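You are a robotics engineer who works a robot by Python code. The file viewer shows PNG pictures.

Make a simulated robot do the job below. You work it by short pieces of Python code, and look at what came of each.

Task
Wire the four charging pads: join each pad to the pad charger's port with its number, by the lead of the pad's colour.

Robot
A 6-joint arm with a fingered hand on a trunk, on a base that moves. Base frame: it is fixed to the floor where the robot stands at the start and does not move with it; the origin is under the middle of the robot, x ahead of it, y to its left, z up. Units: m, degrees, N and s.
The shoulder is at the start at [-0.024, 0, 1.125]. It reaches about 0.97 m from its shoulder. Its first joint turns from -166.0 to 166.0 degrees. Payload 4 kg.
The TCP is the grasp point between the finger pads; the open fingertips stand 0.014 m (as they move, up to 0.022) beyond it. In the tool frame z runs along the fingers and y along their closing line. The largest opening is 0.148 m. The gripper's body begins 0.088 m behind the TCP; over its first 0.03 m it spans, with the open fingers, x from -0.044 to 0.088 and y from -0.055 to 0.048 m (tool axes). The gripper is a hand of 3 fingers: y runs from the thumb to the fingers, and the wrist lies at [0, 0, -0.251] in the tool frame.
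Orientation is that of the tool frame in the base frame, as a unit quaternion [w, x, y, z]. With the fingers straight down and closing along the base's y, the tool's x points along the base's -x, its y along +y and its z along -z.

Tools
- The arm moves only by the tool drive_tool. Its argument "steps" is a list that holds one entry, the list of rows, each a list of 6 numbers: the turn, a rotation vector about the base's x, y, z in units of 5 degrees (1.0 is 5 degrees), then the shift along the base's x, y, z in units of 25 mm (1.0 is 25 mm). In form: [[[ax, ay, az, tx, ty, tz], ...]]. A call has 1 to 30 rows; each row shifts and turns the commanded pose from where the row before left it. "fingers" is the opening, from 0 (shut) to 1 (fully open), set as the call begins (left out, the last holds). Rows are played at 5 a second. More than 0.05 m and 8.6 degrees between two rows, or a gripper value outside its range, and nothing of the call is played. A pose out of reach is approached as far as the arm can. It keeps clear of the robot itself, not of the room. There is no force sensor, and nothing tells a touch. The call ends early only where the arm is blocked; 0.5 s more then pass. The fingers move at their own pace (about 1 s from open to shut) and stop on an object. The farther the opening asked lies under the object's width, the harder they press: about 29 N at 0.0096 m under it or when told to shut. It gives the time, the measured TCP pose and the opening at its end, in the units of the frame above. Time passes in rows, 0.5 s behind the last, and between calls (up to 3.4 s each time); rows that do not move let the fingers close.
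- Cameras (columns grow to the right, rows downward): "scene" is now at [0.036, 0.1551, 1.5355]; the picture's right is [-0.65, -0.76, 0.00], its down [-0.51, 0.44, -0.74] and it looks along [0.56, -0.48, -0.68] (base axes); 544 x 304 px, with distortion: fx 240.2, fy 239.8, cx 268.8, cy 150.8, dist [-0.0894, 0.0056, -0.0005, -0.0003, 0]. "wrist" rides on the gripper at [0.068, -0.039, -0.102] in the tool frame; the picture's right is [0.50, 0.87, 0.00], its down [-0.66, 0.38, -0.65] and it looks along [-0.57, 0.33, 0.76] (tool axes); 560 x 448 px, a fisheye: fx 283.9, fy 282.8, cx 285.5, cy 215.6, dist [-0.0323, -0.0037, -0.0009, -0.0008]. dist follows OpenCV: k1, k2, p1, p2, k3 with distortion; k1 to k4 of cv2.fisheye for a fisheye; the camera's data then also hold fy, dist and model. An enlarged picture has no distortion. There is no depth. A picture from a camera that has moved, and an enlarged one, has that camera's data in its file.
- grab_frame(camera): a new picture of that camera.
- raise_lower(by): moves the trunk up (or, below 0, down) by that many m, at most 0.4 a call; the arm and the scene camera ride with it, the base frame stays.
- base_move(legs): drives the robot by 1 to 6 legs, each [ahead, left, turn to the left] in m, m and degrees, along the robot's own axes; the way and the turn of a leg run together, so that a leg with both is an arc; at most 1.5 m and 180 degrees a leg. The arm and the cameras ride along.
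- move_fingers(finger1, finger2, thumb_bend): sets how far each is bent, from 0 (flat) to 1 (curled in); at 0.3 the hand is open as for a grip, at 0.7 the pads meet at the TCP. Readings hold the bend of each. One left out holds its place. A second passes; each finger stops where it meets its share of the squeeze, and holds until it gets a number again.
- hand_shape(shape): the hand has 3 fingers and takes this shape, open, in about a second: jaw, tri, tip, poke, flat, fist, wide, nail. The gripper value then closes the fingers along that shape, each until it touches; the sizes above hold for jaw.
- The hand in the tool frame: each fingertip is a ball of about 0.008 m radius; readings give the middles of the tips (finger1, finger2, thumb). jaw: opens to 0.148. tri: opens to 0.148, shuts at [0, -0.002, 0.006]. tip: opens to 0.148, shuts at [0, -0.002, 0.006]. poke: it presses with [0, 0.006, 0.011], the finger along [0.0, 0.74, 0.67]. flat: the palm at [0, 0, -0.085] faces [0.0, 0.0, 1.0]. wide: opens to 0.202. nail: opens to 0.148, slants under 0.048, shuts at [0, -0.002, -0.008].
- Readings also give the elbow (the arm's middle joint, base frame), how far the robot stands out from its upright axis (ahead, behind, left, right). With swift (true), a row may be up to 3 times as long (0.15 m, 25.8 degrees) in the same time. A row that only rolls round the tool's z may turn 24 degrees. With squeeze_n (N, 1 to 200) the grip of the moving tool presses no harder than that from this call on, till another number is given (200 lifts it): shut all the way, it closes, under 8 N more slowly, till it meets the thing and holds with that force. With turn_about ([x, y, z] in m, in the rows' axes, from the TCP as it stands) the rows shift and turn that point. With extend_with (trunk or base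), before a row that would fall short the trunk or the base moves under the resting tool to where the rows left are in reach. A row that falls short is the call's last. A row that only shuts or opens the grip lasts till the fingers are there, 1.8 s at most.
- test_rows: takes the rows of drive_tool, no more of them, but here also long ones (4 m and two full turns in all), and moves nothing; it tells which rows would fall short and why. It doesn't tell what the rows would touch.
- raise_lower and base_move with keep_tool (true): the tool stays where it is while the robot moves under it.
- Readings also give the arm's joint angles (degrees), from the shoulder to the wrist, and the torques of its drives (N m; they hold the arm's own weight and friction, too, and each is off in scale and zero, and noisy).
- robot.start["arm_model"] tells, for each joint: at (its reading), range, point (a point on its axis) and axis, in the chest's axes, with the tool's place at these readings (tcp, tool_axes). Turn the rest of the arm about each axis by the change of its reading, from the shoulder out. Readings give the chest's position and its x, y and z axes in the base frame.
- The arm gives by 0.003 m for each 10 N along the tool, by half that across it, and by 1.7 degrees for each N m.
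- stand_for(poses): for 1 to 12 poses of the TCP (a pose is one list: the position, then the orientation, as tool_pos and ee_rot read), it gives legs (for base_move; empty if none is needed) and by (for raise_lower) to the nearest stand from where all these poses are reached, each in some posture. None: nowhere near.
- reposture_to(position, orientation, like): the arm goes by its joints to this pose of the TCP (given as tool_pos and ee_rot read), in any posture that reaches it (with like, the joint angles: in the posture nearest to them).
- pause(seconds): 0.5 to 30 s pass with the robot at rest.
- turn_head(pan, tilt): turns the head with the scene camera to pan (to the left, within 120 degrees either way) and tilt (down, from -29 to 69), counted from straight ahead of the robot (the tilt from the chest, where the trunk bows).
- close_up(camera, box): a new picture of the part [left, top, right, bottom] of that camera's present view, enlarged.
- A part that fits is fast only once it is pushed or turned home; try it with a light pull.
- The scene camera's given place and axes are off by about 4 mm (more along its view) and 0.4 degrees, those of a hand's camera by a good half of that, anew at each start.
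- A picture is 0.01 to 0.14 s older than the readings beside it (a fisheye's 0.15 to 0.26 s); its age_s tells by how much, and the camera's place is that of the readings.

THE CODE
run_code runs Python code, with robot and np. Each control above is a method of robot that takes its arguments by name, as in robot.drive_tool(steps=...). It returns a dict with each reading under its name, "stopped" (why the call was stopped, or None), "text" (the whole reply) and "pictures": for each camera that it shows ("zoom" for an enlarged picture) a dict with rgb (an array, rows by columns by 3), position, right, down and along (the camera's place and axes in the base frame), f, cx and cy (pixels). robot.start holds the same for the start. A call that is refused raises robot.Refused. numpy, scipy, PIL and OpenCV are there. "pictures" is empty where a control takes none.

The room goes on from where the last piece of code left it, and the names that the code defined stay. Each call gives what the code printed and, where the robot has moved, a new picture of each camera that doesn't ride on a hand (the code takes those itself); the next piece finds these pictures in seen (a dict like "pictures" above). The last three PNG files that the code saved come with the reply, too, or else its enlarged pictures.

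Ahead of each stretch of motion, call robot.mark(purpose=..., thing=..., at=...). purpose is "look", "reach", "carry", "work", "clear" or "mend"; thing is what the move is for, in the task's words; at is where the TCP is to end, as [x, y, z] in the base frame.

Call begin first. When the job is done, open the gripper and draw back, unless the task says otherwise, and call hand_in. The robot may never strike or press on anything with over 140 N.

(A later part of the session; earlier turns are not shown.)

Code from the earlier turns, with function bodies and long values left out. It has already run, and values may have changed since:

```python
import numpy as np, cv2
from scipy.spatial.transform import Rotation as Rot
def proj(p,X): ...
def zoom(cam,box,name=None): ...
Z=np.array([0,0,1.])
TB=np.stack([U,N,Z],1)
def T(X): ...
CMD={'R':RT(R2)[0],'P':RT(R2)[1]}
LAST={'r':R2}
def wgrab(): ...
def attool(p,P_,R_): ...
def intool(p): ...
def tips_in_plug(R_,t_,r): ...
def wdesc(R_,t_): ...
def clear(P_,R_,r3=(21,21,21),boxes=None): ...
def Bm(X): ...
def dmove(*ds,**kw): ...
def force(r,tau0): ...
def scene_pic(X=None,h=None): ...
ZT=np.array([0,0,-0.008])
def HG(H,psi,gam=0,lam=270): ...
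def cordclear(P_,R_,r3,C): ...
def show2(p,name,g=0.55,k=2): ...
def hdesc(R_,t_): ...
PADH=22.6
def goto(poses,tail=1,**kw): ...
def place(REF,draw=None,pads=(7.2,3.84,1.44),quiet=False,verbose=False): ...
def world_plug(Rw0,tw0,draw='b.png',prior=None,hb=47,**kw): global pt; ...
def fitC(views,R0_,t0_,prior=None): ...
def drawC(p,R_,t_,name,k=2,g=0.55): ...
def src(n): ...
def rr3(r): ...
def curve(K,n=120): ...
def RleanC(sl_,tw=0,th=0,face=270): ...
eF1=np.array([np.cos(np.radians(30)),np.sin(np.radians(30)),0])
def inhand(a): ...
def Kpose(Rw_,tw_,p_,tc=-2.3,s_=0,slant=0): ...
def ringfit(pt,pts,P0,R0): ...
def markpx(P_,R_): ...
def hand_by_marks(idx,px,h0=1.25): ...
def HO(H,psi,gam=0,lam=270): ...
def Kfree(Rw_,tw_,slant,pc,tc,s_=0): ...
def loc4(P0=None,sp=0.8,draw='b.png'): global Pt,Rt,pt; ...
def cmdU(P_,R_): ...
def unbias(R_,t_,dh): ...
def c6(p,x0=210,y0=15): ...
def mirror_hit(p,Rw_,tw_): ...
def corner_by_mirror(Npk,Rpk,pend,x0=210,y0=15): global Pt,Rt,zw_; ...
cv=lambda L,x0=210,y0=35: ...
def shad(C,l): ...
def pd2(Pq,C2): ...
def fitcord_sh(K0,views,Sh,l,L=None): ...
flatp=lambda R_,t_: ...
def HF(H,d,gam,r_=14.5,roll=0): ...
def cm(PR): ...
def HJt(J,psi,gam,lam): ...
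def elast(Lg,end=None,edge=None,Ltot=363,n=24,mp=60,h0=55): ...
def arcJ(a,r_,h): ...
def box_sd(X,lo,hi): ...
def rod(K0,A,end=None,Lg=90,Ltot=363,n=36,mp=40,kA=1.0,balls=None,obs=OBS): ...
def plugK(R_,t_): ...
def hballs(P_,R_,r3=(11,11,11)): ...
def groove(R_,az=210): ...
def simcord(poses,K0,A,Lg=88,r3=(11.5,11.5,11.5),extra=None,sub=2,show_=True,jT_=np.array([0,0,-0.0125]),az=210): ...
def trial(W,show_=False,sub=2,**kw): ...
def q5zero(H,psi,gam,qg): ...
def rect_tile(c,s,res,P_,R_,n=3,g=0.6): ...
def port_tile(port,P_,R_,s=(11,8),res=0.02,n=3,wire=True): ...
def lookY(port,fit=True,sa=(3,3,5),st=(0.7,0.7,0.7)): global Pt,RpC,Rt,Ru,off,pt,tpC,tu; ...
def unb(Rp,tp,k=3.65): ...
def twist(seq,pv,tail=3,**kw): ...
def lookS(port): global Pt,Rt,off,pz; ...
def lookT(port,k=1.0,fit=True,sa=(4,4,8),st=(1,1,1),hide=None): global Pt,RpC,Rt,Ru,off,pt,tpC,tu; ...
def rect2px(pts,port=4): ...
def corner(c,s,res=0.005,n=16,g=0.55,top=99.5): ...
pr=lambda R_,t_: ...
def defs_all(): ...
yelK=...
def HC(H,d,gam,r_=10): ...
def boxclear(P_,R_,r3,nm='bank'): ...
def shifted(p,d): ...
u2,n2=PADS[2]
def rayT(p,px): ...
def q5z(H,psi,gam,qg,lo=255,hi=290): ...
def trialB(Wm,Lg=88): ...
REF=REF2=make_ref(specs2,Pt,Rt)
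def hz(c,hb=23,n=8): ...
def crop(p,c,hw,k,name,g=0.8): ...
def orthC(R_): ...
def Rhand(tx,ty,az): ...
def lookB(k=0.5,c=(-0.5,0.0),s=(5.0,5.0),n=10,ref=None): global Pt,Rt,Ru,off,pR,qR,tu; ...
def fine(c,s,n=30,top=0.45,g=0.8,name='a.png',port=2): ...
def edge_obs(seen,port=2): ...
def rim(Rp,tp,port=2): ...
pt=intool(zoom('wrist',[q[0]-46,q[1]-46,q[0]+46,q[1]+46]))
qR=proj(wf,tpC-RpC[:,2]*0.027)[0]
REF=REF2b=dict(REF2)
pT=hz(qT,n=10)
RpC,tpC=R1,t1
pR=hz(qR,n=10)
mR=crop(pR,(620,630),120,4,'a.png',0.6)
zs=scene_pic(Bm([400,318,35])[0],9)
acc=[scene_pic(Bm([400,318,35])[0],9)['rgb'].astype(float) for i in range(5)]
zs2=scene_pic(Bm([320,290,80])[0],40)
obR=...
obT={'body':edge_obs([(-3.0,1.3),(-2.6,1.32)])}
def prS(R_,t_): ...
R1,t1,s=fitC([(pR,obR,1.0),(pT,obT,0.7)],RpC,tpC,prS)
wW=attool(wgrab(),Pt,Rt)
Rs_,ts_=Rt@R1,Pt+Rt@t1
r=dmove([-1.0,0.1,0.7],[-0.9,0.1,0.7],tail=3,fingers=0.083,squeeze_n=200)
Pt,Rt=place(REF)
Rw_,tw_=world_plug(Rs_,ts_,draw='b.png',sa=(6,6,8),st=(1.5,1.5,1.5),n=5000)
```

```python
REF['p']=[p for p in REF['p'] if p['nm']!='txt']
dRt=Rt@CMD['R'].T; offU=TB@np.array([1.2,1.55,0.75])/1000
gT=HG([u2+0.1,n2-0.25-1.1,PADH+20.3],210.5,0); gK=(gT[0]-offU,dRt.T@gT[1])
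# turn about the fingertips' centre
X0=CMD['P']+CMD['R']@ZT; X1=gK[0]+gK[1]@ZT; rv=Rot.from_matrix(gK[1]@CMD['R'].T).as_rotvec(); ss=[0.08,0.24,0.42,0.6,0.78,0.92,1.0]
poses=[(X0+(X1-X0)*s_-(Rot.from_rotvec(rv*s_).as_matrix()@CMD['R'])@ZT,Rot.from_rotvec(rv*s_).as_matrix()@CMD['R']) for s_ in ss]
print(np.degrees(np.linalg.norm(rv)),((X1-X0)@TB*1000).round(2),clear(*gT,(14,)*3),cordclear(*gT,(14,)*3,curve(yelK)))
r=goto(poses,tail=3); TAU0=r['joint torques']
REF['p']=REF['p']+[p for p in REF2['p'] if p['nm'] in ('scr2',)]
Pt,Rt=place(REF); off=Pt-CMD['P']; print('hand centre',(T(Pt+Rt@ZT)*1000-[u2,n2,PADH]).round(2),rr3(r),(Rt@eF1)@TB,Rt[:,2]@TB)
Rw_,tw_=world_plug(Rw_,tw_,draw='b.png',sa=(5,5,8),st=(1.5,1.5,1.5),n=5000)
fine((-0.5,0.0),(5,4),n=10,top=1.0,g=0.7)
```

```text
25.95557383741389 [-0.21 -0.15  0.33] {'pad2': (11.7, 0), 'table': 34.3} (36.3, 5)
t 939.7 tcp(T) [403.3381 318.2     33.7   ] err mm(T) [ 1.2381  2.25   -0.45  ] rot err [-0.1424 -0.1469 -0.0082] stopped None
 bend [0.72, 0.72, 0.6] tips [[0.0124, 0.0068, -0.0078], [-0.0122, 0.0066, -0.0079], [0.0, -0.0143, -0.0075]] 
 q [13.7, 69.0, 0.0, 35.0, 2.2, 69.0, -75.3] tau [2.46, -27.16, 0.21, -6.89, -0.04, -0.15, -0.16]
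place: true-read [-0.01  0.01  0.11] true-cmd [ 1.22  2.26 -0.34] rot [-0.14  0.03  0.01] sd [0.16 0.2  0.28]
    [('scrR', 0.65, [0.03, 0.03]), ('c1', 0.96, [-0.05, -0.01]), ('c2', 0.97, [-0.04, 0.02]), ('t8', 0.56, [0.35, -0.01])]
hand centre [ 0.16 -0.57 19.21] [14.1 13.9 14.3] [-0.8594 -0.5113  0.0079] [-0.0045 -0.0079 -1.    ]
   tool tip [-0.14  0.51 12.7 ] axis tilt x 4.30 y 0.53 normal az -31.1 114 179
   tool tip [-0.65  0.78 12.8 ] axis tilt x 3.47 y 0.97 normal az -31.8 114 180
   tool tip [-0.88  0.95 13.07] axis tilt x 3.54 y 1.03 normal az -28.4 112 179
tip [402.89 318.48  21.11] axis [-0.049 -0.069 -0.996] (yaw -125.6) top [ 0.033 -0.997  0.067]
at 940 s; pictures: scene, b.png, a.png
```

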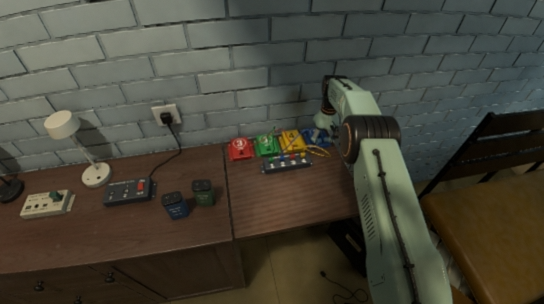

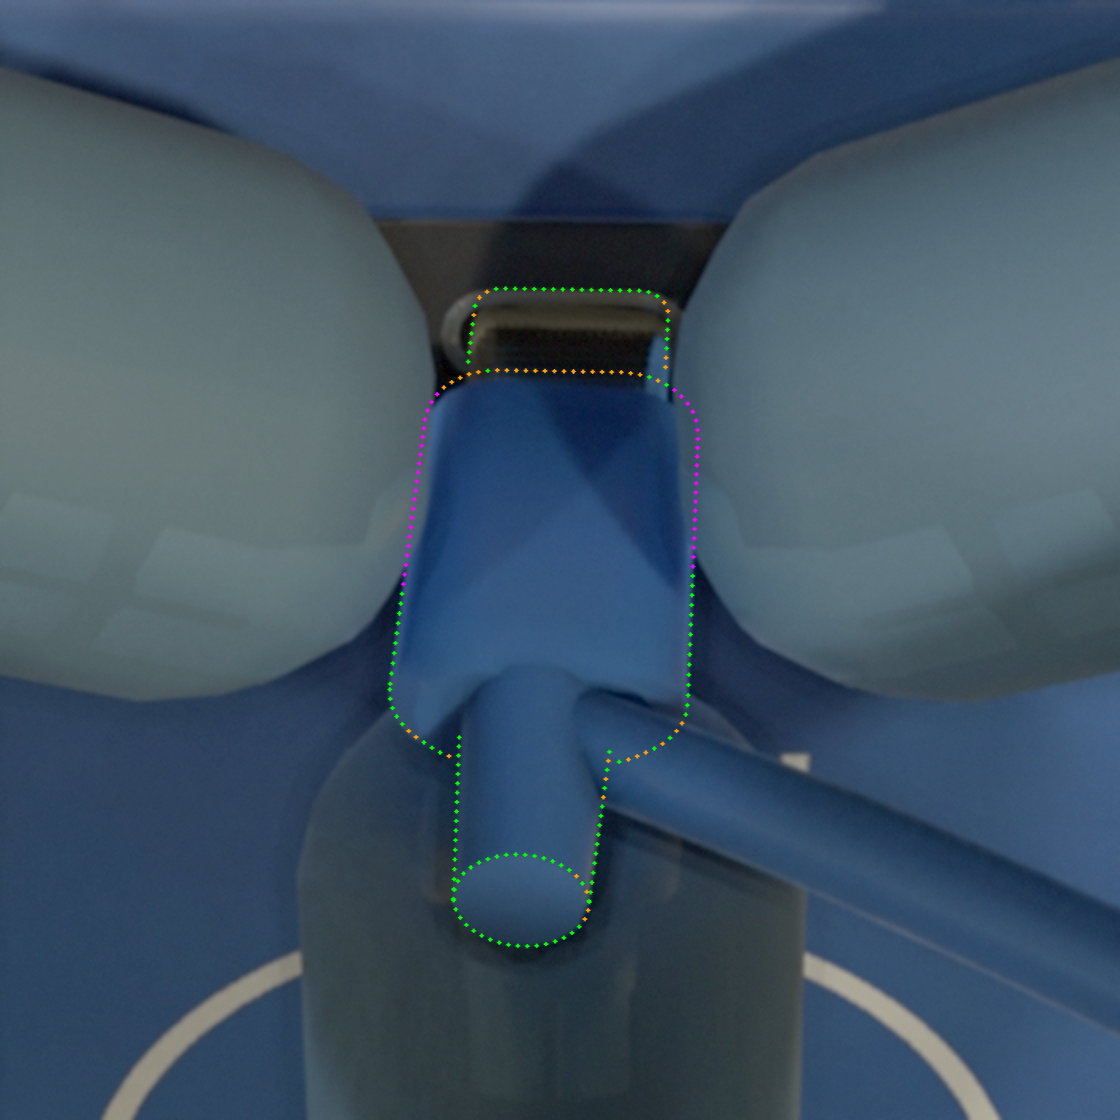

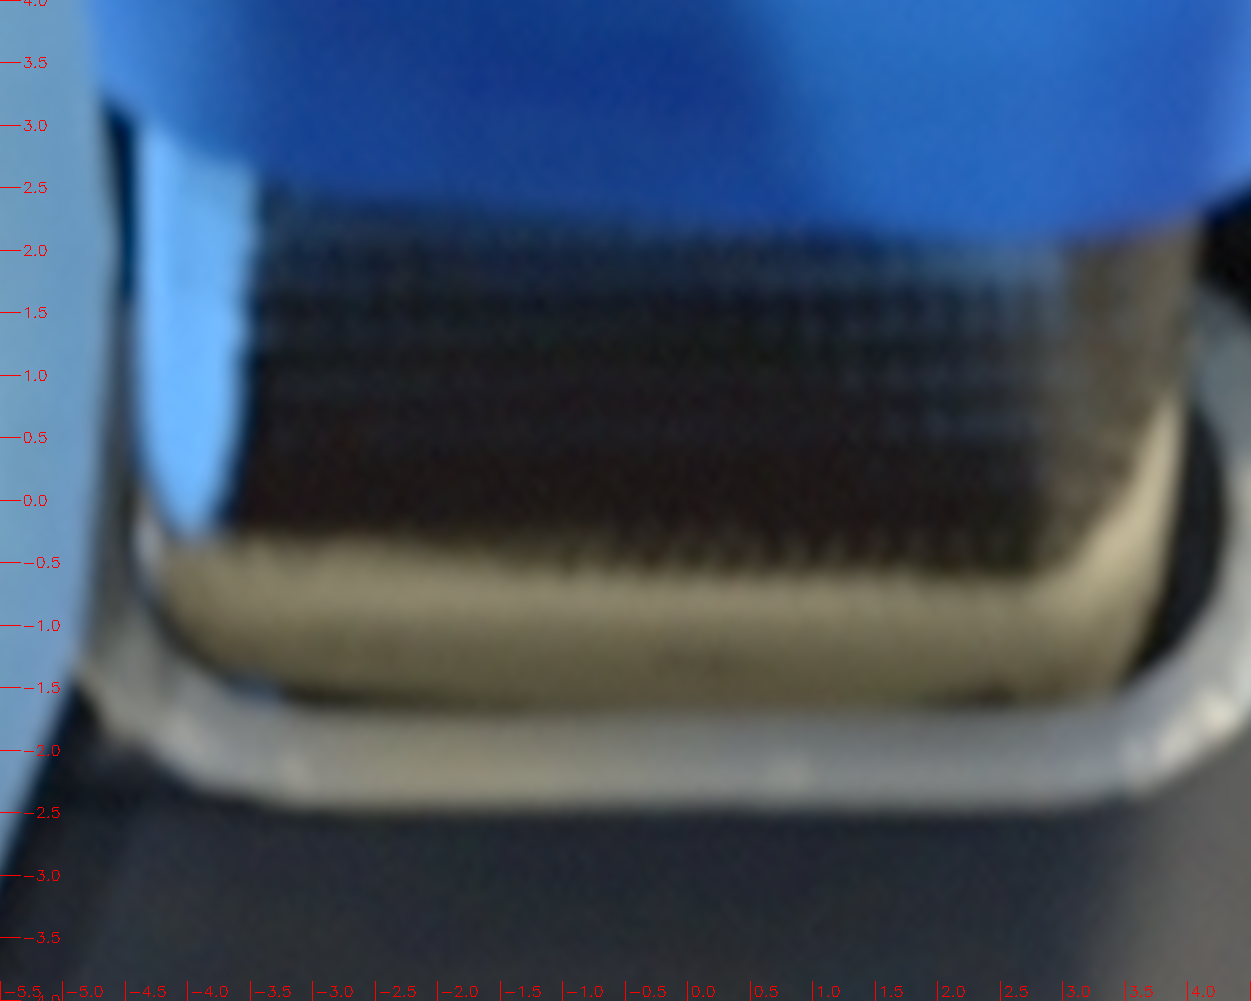

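```python
r=dmove([-0.2,-0.6,1.2],tail=1)
r=dmove([0,0,0],tail=3,fingers=0.02,squeeze_n=6); TAU0=r['joint torques']
Pt,Rt=place(REF); off=Pt-CMD['P']; print('hand centre',(T(Pt+Rt@ZT)*1000-[u2,n2,PADH]).round(2),rr3(r),r['width'])
Rs_,ts_=RleanC(0,0,0,face=270),Bm([u2-0.15,n2-0.2,PADH-0.8])[0]; RpC,tpC=Rt.T@Rs_,Rt.T@(ts_-Pt)
q=proj(intool(wgrab()),np.array([0,0,-0.004]))[0]; acc=[zoom('wrist',[q[0]-46,q[1]-46,q[0]+46,q[1]+46]) for i in range(4)]; pt=intool(acc[0]); pt['rgb']=np.mean([a['rgb'] for a in acc],0).astype(np.uint8); drawC(pt,RpC,tpC,'b.png',g=0.55)
fine((-0.5,0.0),(5,4),n=10,top=1.0,g=0.7)
```

```text
t 940.2 tcp(T) [402.4671 316.2606  34.4   ] err mm(T) [ 0.5671  0.9106 -0.95  ] rot err [-0.1563 -0.2613 -0.4143] stopped None
 bend [0.72, 0.72, 0.6] tips [[0.0124, 0.0068, -0.0078], [-0.0122, 0.0066, -0.0079], [0.0, -0.0143, -0.0075]] 
 q [13.7, 68.5, 0.0, 35.8, 2.2, 68.6, -74.8] tau [2.59, -27.75, 0.96, -6.8, -0.01, -0.24, -0.06]
t 941.6 tcp(T) [402.4671 316.2606  34.3   ] err mm(T) [ 0.5671  0.9106 -1.05  ] rot err [-0.258  -0.1351 -0.4141] stopped None
 bend [0.73, 0.73, 0.62] tips [[0.0098, 0.0059, -0.0079], [-0.0091, 0.0059, -0.0079], [-0.0002, -0.01, -0.0079]] 
 q [13.7, 68.5, 0.0, 35.8, 2.2, 68.7, -74.8] tau [2.22, -27.77, 0.7, -7.17, -0.04, -0.26, -0.1]
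place: true-read [0.51 1.18 0.41] true-cmd [ 1.08  2.09 -0.64] rot [-0.14 -0.07  0.06] sd [0.17 0.2  0.27]
    [('scrR', 0.75, [-0.01, 0.03]), ('s2R', 0.66, [-0.94, -1.22]), ('c1', 0.97, [0.0, -0.01]), ('c2', 0.98, [-0.03, 0.02]), ('t8', 0.57, [0.16, -0.03])]
hand centre [-0.2  -1.34 20.11] [11.4 10.8 10. ] 0.0056
at 942 s; pictures: scene, b.png, a.png
```

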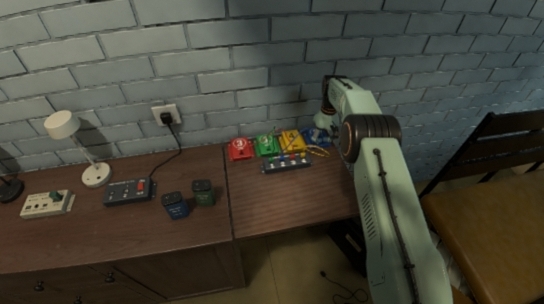

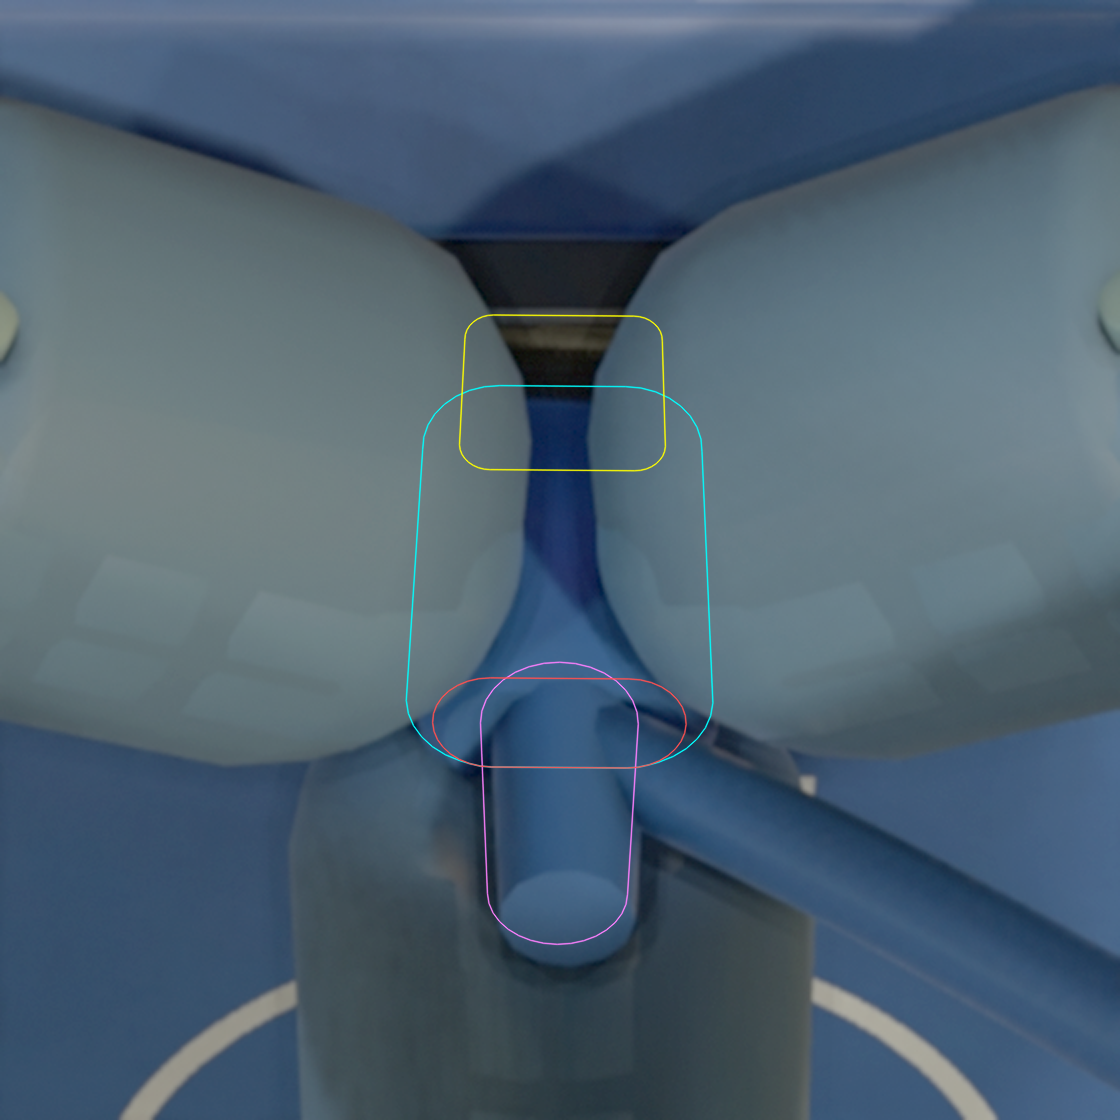

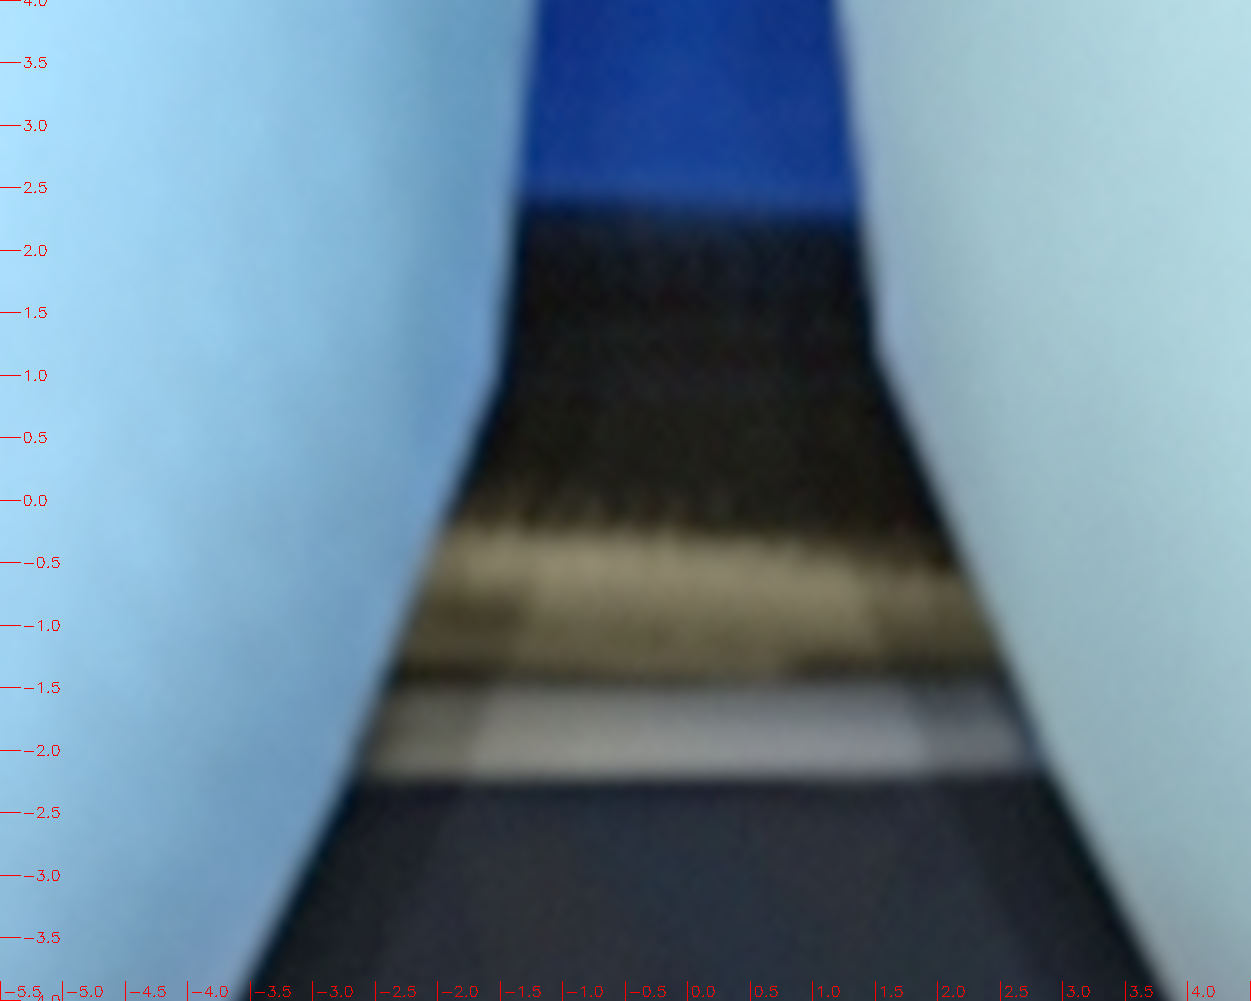

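```python
REF['p']=[p for p in REF['p'] if p['nm'] not in ('s2R','t8','scr2')]
robot.mark(purpose='work',thing="small plug of the blue lead into pad 2's port",at=[float(x) for x in CMD['P']-Z*0.008])
def lookK(n=8):
    global Pt,Rt,off,pt
    r=LAST['r']; Pt,Rt=place(REF); off=Pt-CMD['P']; print('hand centre',(T(Pt+Rt@ZT)*1000-[u2,n2,PADH]).round(2),rr3(r),r['width'],'force',(force(r,TAU0)@TB).round(1),clear(Pt,Rt,(11,)*3))
    q=proj(intool(wgrab()),np.array([0,0,-0.004]))[0]; acc=[zoom('wrist',[q[0]-46,q[1]-46,q[0]+46,q[1]+46]) for i in range(4)]; pt=intool(acc[0]); pt['rgb']=np.mean([a['rgb'] for a in acc],0).astype(np.uint8); drawC(pt,RpC,tpC,'b.png',g=0.55)
    fine((0,-1.0),(4,5),n=n,top=1.0,g=0.6)
r=dmove([0,-0.1,-0.6],[0.05,-0.15,-1.7],[0,0,-1.9],tail=3,fingers=0.0,squeeze_n=15)
lookK()
```

```text
t 943.0 tcp(T) [403.9466 317.2358  33.2   ] err mm(T) [1.9966 2.1358 2.05  ] rot err [-0.144  -0.1474 -0.4145] stopped None
 bend [0.73, 0.74, 0.63] tips [[0.01, 0.0047, -0.0077], [-0.0092, 0.0065, -0.009], [-0.0002, -0.01, -0.0079]] 
 q [13.7, 68.6, 0.0, 35.9, 2.3, 68.4, -74.9] tau [2.28, -23.93, 0.26, -5.46, -0.11, -0.58, -0.08]
place: true-read [-0.61 -0.27 -0.01] true-cmd [1.38 1.87 2.04] rot [-0.01  0.02 -0.01] sd [0.19 0.21 0.28]
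    [('scrR', 0.74, [-0.0, -0.0]), ('c1', 0.97, [0.01, -0.0]), ('c2', 0.98, [-0.01, 0.01])]
hand centre [ 0.17 -1.84 18.59] [11.  11.3 10. ] 0.0049 force [ 1.2 -0.2  6.2] {'pad2': (9.9, 19), 'table': 32.5}
at 943 s; pictures: scene, b.png, a.png
```

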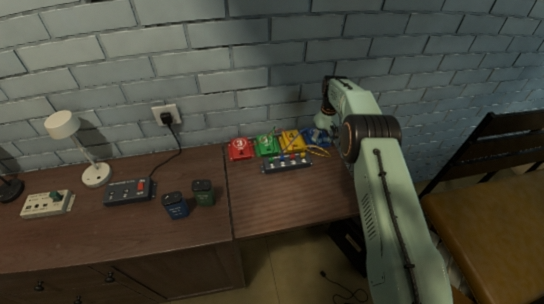

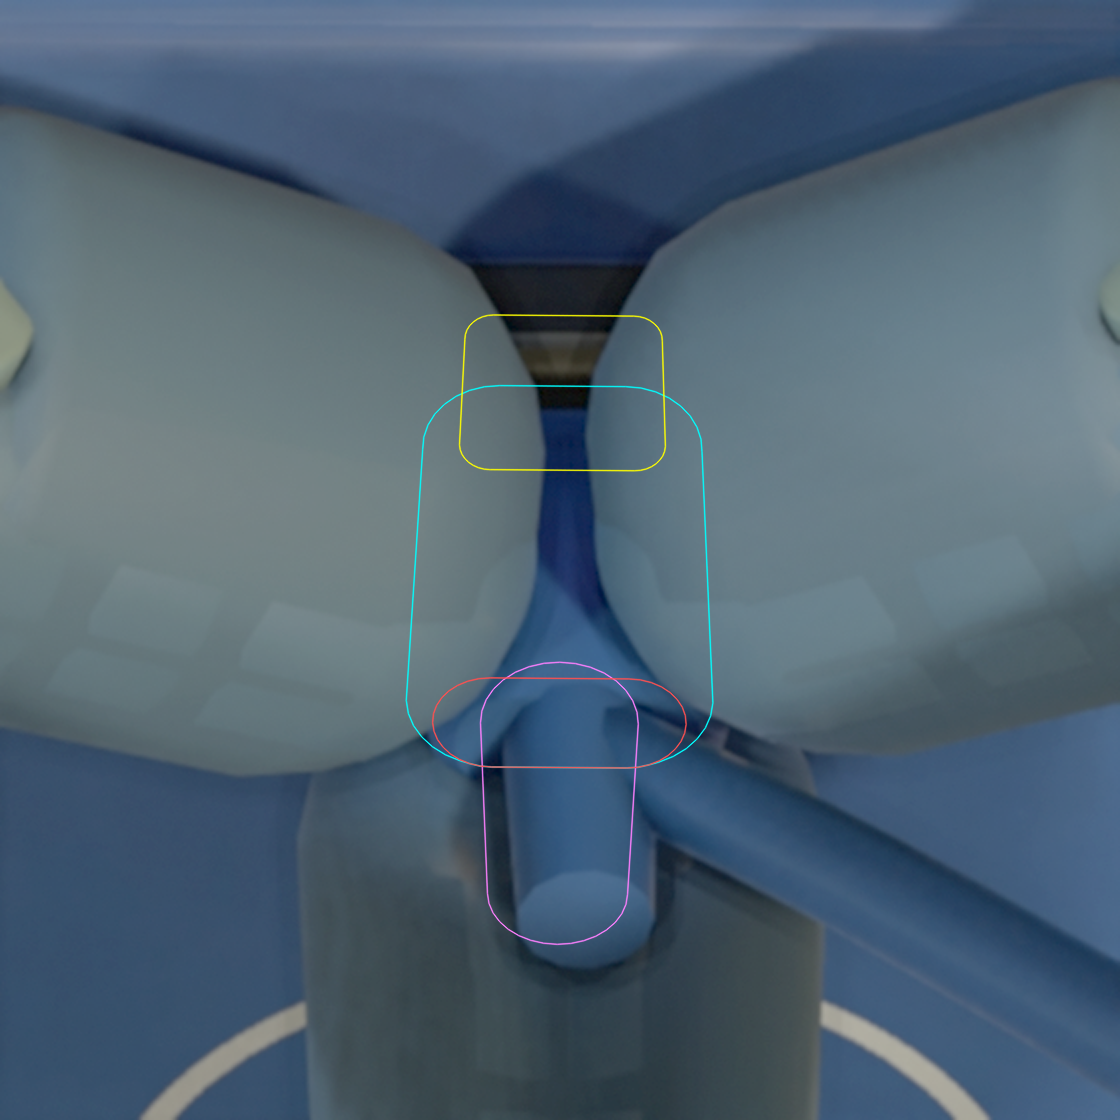

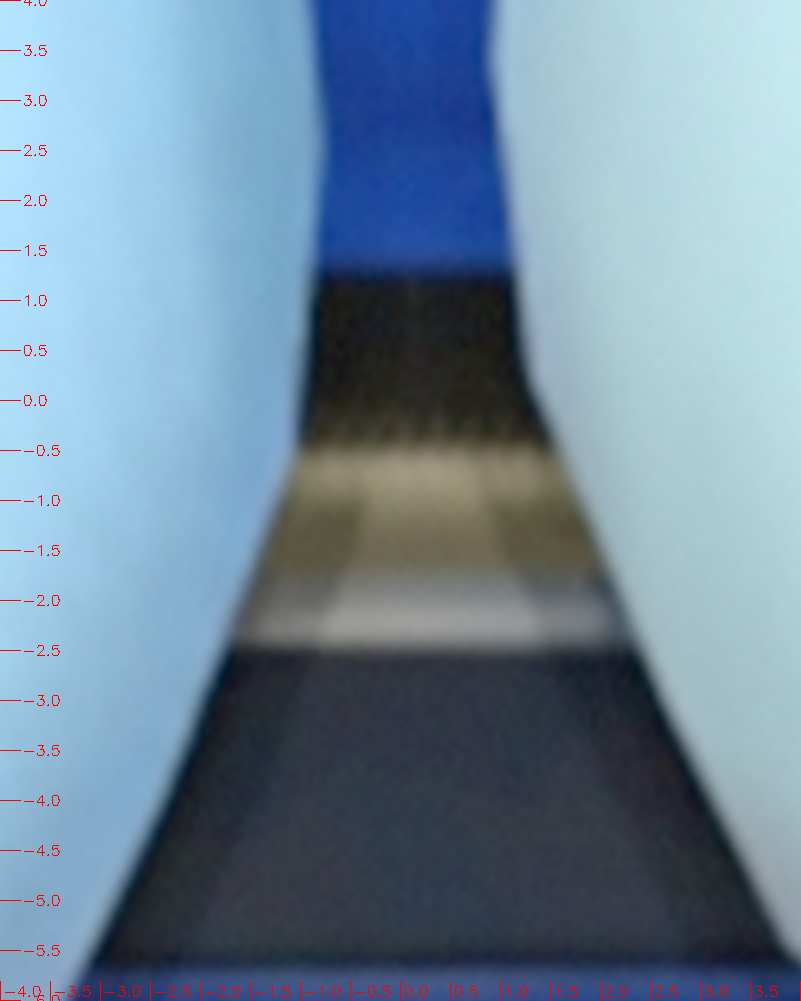

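```python
r=dmove([0.05,0.1,-1.2],[0.05,0.1,-1.9],[0,0,-1.9],tail=3,fingers=0.0,squeeze_n=18)
lookK()
```

```text
t 944.3 tcp(T) [404.292  317.1322  31.8   ] err mm(T) [2.242  1.8322 5.65  ] rot err [ 0.2097 -0.0704 -0.5211] stopped None
 bend [0.73, 0.74, 0.62] tips [[0.0105, 0.0048, -0.0089], [-0.0092, 0.0065, -0.009], [-0.0001, -0.0092, -0.0085]] 
 q [13.7, 68.8, 0.0, 35.9, 2.2, 68.1, -74.9] tau [1.7, -20.65, 0.36, -4.32, -0.06, -0.86, -0.06]
place: true-read [-0.74 -0.39 -0.72] true-cmd [1.5  1.44 4.93] rot [-0.03  0.04 -0.01] sd [0.17 0.21 0.28]
    [('scrR', 0.68, [0.0, -0.01]), ('c1', 0.96, [0.02, 0.02]), ('c2', 0.98, [-0.02, -0.01])]
hand centre [ 0.4  -2.11 16.48] [11.5 11.3  9.2] 0.0055 force [ 2.4  0.3 11. ] {'pad2': (7.8, 38), 'table': 30.4}
at 944 s; pictures: scene, b.png, a.png
```

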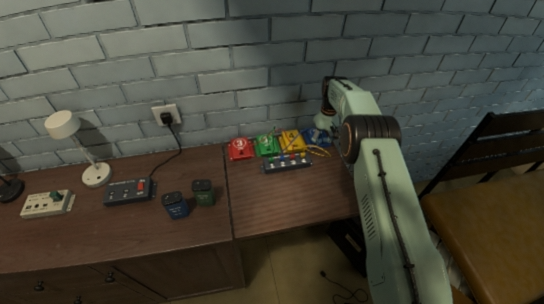

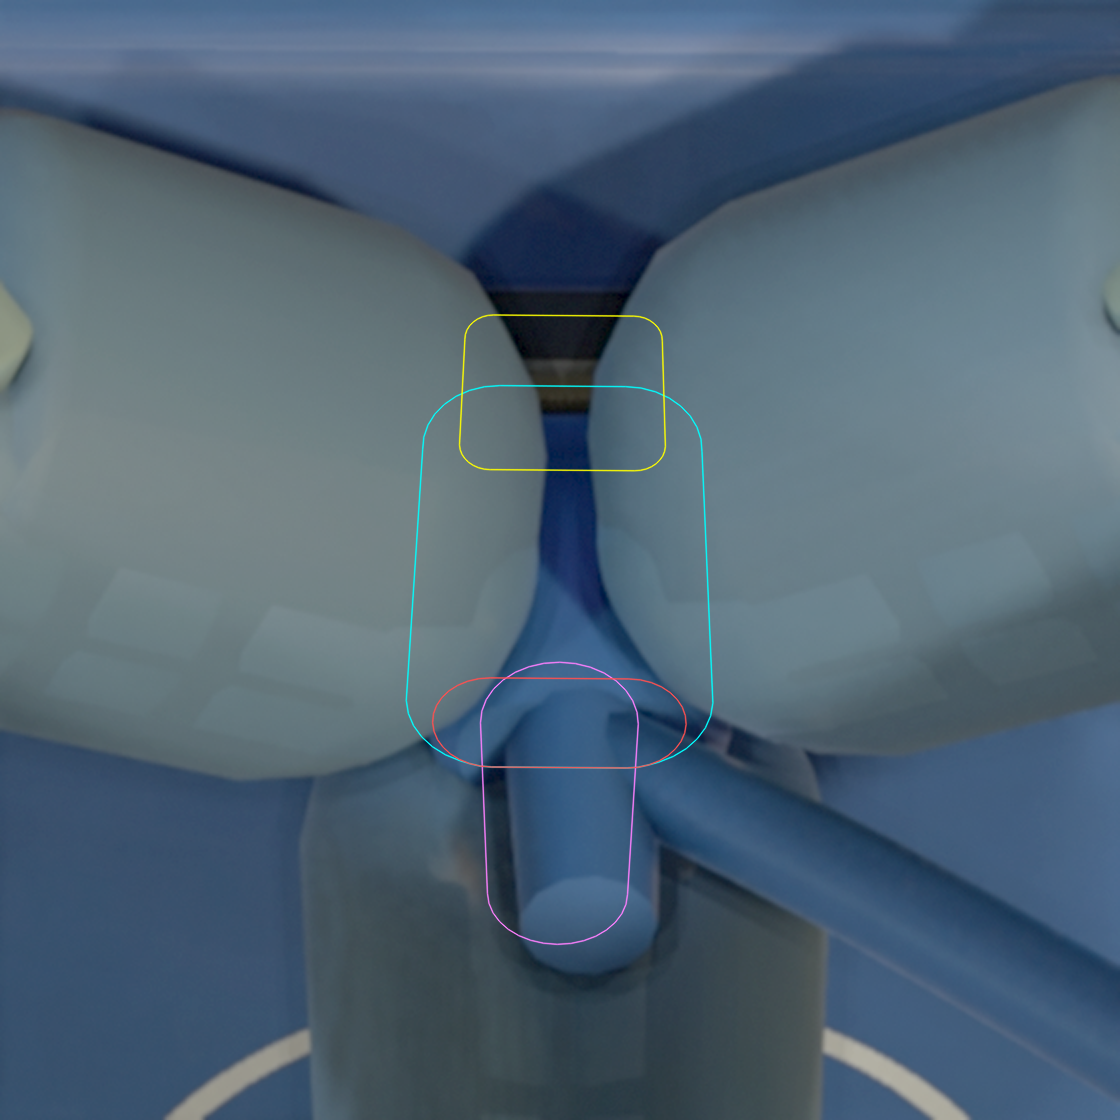

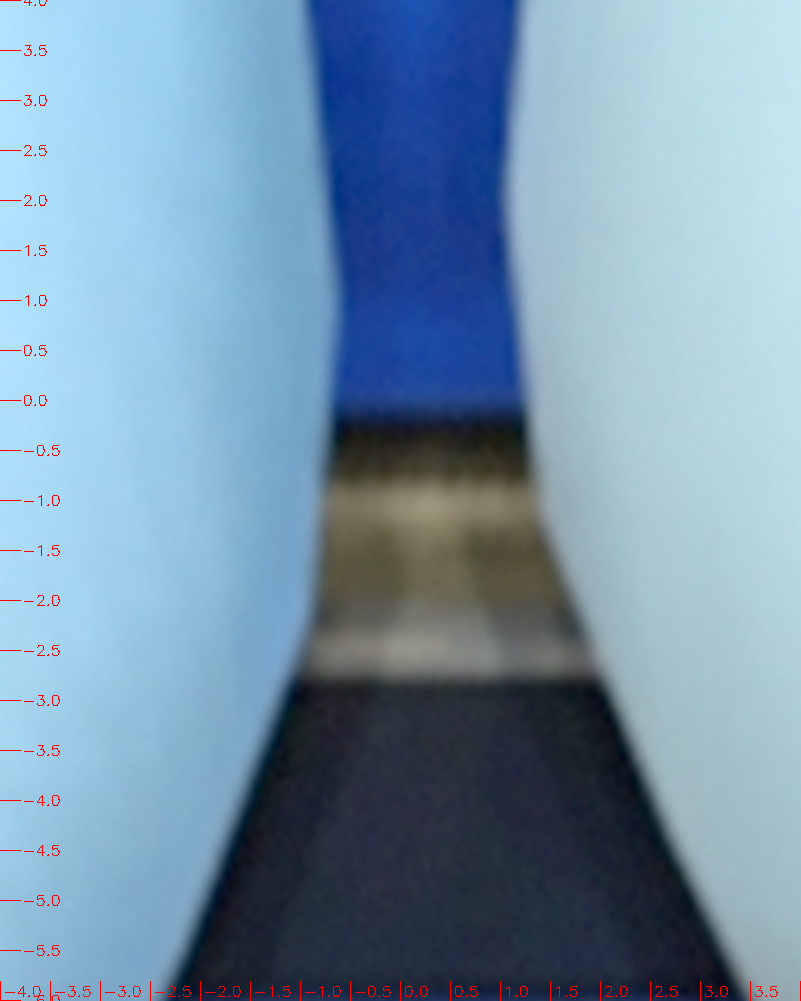

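```python
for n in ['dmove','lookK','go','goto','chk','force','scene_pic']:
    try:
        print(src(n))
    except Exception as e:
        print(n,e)
lookK()
```

```text
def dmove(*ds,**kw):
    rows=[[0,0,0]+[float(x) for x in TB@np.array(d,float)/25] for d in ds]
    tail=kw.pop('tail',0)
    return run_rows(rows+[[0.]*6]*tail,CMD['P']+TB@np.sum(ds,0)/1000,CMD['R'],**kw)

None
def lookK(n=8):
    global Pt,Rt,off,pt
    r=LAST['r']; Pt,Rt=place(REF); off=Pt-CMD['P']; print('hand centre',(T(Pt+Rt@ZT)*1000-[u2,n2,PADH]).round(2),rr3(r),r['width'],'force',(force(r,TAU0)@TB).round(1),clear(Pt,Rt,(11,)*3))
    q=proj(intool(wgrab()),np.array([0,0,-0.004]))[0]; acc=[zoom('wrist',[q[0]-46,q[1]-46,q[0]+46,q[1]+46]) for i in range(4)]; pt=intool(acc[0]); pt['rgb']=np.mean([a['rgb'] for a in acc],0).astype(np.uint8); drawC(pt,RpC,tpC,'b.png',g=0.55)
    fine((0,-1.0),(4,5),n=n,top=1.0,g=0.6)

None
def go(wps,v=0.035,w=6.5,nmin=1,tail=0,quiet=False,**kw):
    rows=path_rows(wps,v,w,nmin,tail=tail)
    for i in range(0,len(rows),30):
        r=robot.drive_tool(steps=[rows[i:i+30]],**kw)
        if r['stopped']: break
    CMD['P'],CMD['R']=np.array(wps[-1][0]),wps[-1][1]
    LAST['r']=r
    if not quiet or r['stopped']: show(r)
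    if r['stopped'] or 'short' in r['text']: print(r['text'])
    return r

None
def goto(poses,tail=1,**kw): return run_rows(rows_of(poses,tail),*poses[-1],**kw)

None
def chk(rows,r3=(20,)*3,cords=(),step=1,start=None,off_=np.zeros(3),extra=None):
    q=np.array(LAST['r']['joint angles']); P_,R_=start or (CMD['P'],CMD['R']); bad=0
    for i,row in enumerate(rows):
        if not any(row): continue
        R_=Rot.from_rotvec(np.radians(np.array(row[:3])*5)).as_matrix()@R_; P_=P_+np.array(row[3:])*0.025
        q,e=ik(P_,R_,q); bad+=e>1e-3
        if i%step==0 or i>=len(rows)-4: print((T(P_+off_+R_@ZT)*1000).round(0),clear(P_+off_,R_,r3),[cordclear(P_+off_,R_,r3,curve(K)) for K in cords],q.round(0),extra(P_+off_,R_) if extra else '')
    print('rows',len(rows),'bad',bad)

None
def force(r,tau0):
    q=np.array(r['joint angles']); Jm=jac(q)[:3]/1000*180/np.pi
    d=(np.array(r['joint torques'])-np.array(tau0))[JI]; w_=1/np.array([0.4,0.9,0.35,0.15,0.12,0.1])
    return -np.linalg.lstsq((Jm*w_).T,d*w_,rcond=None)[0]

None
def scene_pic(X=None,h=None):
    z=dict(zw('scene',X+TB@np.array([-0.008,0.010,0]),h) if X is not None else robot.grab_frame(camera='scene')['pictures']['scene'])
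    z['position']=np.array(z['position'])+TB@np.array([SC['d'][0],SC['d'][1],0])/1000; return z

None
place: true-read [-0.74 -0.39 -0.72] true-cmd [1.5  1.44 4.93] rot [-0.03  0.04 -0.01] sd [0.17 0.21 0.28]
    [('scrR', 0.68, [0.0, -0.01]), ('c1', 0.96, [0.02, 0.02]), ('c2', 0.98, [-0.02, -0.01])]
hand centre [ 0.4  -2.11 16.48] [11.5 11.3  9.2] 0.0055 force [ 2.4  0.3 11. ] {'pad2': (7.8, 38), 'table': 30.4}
at 944 s; pictures: b.png, a.png
```

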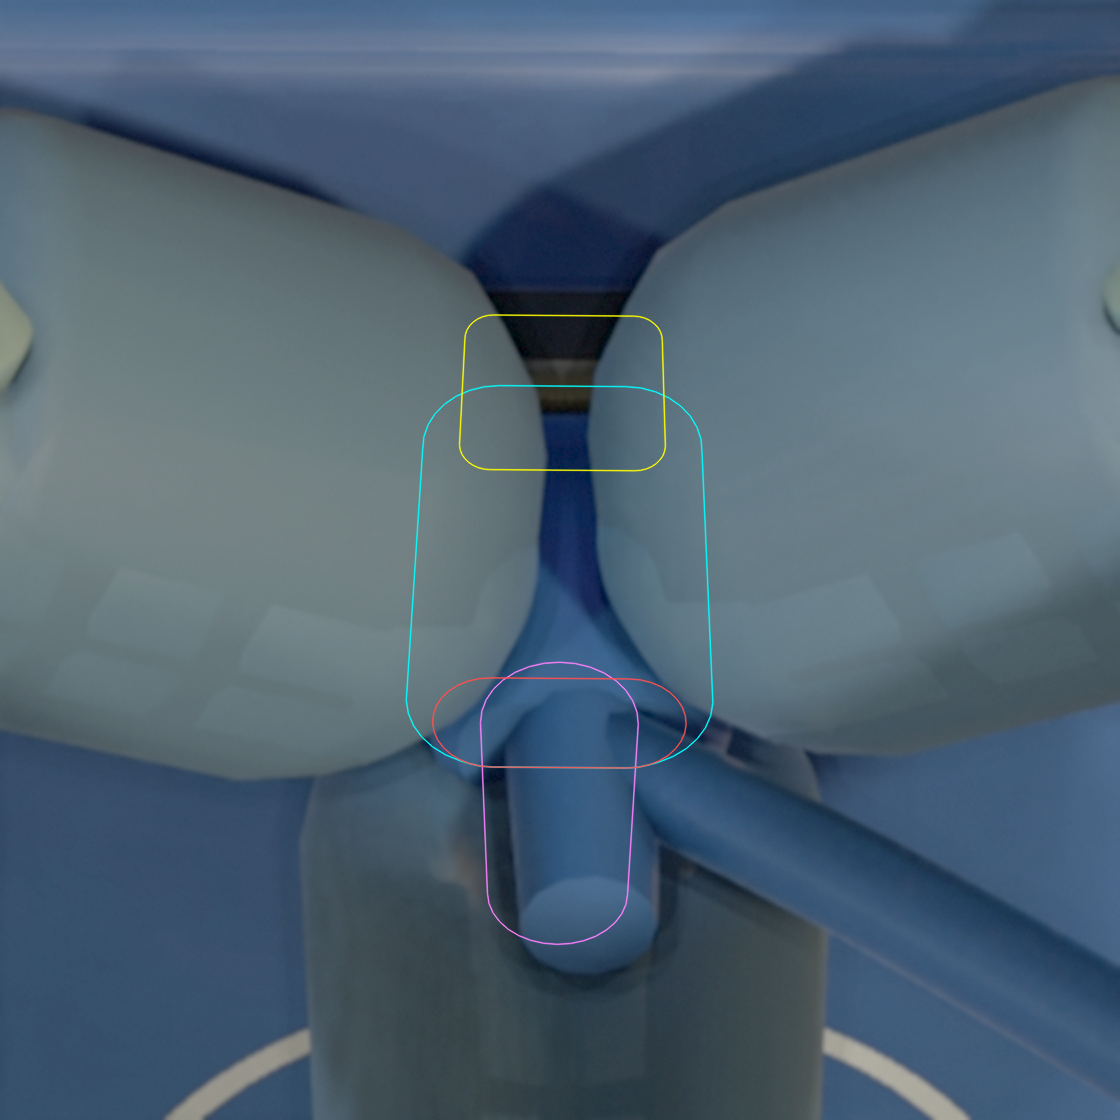

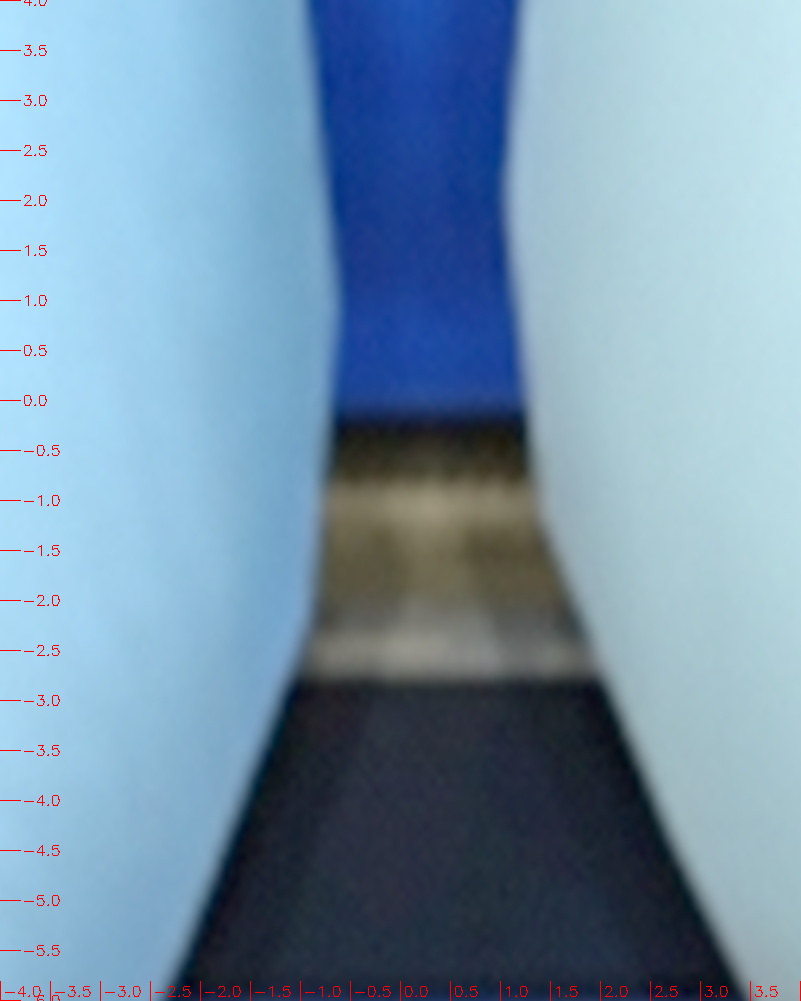

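```python
robot.mark(purpose='work',thing="small plug of the blue lead into pad 2's port",at=[float(x) for x in CMD['P']+TB@np.array([0,0.2,-7.0])/1000])
dmove([0,0.1,-1.3],[0,0.1,-2.0],[0,0,-2.0],[0,0,-1.7],tail=3,fingers=0.0,squeeze_n=20); lookK()
```

```text
t 945.8 tcp(T) [403.8004 317.7139  27.2   ] err mm(T) [1.7504 2.2139 8.05  ] rot err [ 0.2219  0.0435 -0.5213] stopped None
 bend [0.73, 0.74, 0.63] tips [[0.0105, 0.0048, -0.0089], [-0.0092, 0.0065, -0.009], [0.0001, -0.0086, -0.0092]] 
 q [13.8, 69.6, 0.0, 35.0, 2.3, 68.2, -74.9] tau [1.62, -18.32, 0.51, -4.42, 0.02, -1.7, -0.16]
place: true-read [-0.03 -0.76 -0.45] true-cmd [1.72 1.45 7.6 ] rot [0.02 0.07 0.06] sd [0.18 0.21 0.29]
    [('scrR', 0.56, [0.09, -0.04]), ('c1', 0.96, [0.02, 0.01]), ('c2', 0.97, [-0.04, 0.01])]
hand centre [ 0.64 -1.91 12.15] [11.5 11.3  8.6] 0.0051 force [ 5.8  0.7 14.9] {'pad2': (3.5, 38), 'table': 26.1}
at 946 s; pictures: scene, b.png, a.png
```

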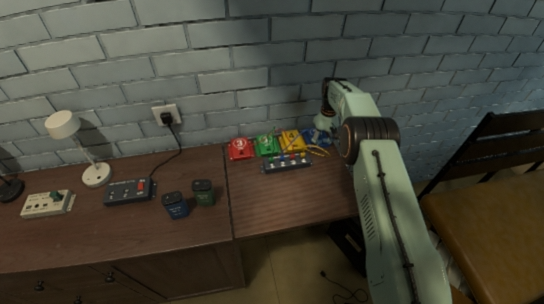

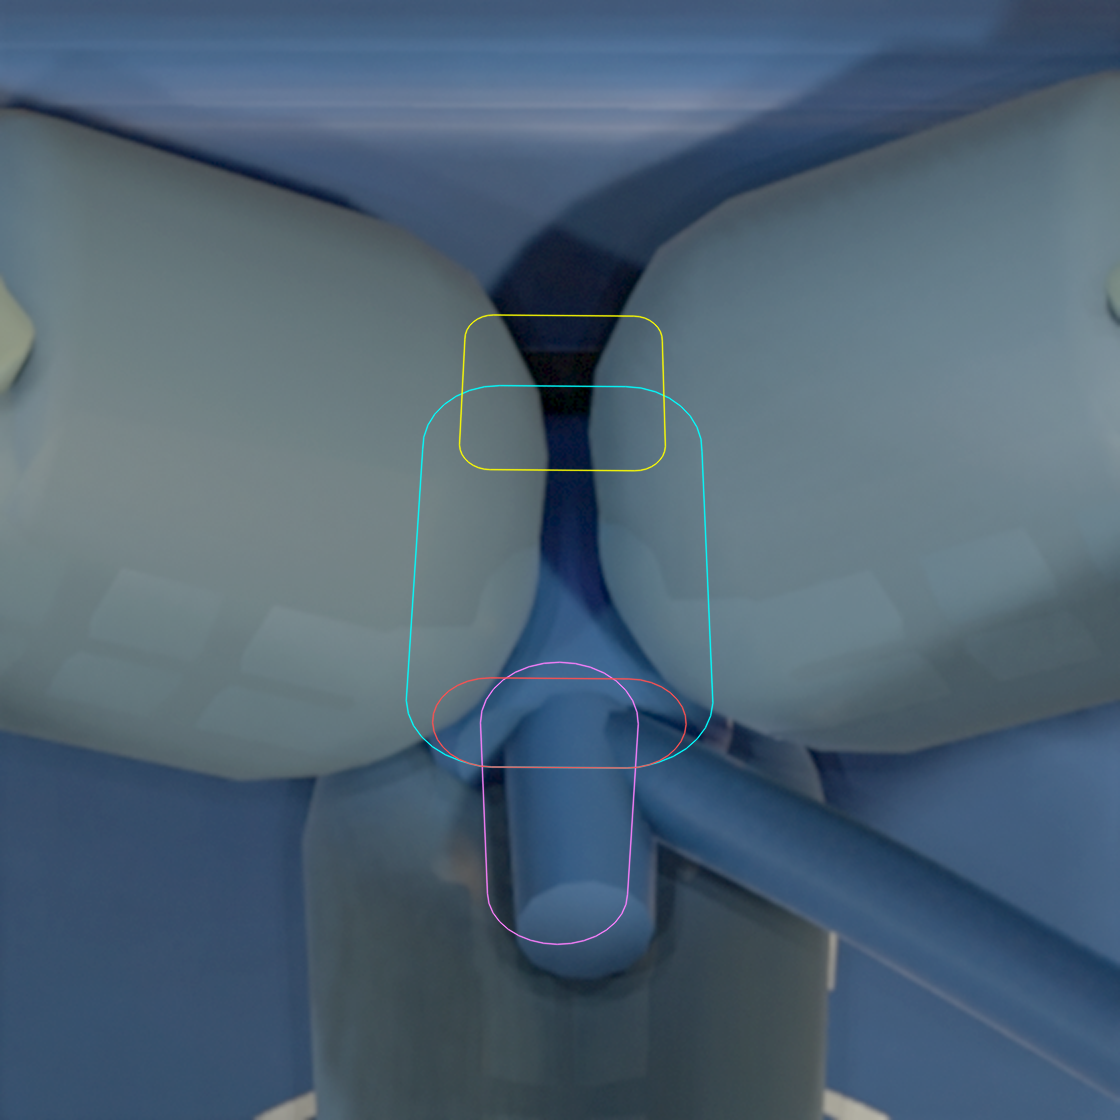

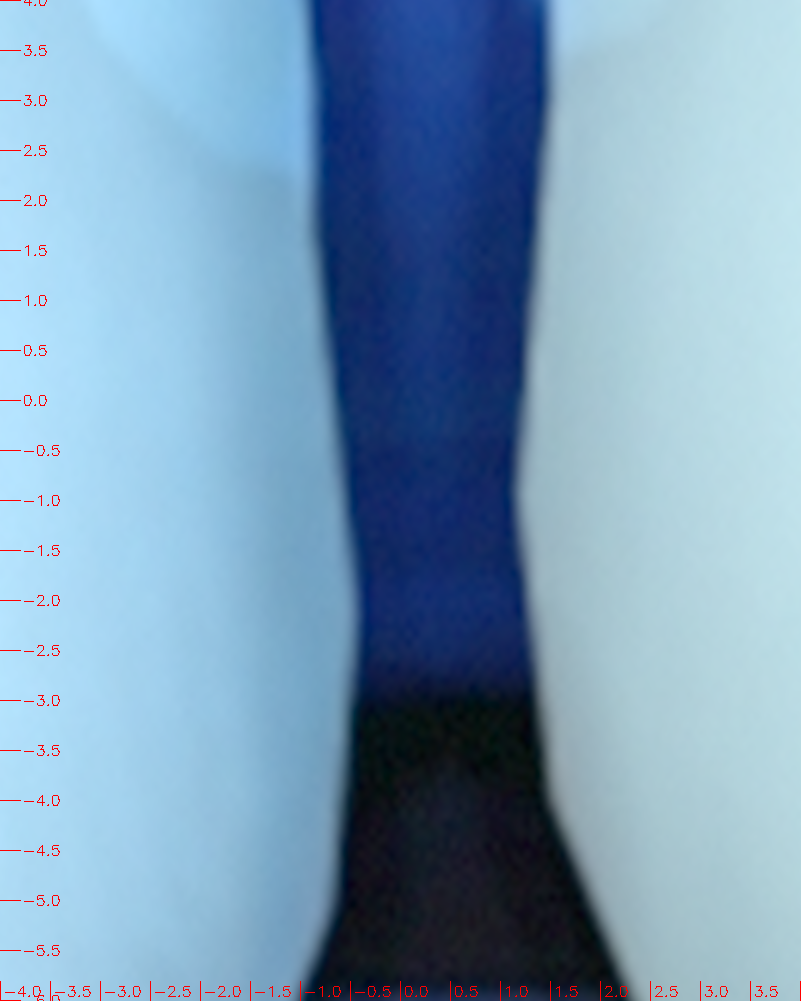

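```python
dmove([0,0,-1.3],[0,0,-1.1],tail=3,fingers=0.0,squeeze_n=20); lookK()
```

```text
t 946.9 tcp(T) [403.6756 317.7803  26.7   ] err mm(T) [1.6256 2.2803 9.95  ] rot err [ 0.2219  0.0435 -0.5213] stopped None
 bend [0.73, 0.74, 0.62] tips [[0.0105, 0.0048, -0.0089], [-0.0092, 0.0065, -0.009], [-0.0004, -0.01, -0.0087]] 
 q [13.7, 69.7, 0.0, 34.9, 2.3, 68.2, -74.9] tau [0.58, -16.42, -0.03, -3.26, 0.39, -1.91, -0.07]
place: true-read [ 0.06 -0.62 -0.27] true-cmd [1.69 1.66 9.68] rot [0.07 0.09 0.12] sd [0.18 0.21 0.28]
    [('scrR', 0.51, [0.13, -0.05]), ('c1', 0.96, [0.02, 0.0]), ('c2', 0.97, [-0.06, 0.03])]
hand centre [ 0.61 -1.71 11.83] [11.5 11.3 10. ] 0.0055 force [ 6.5  2.2 18.7] {'pad2': (3.1, 38), 'table': 25.7}
at 947 s; pictures: scene, b.png, a.png
```

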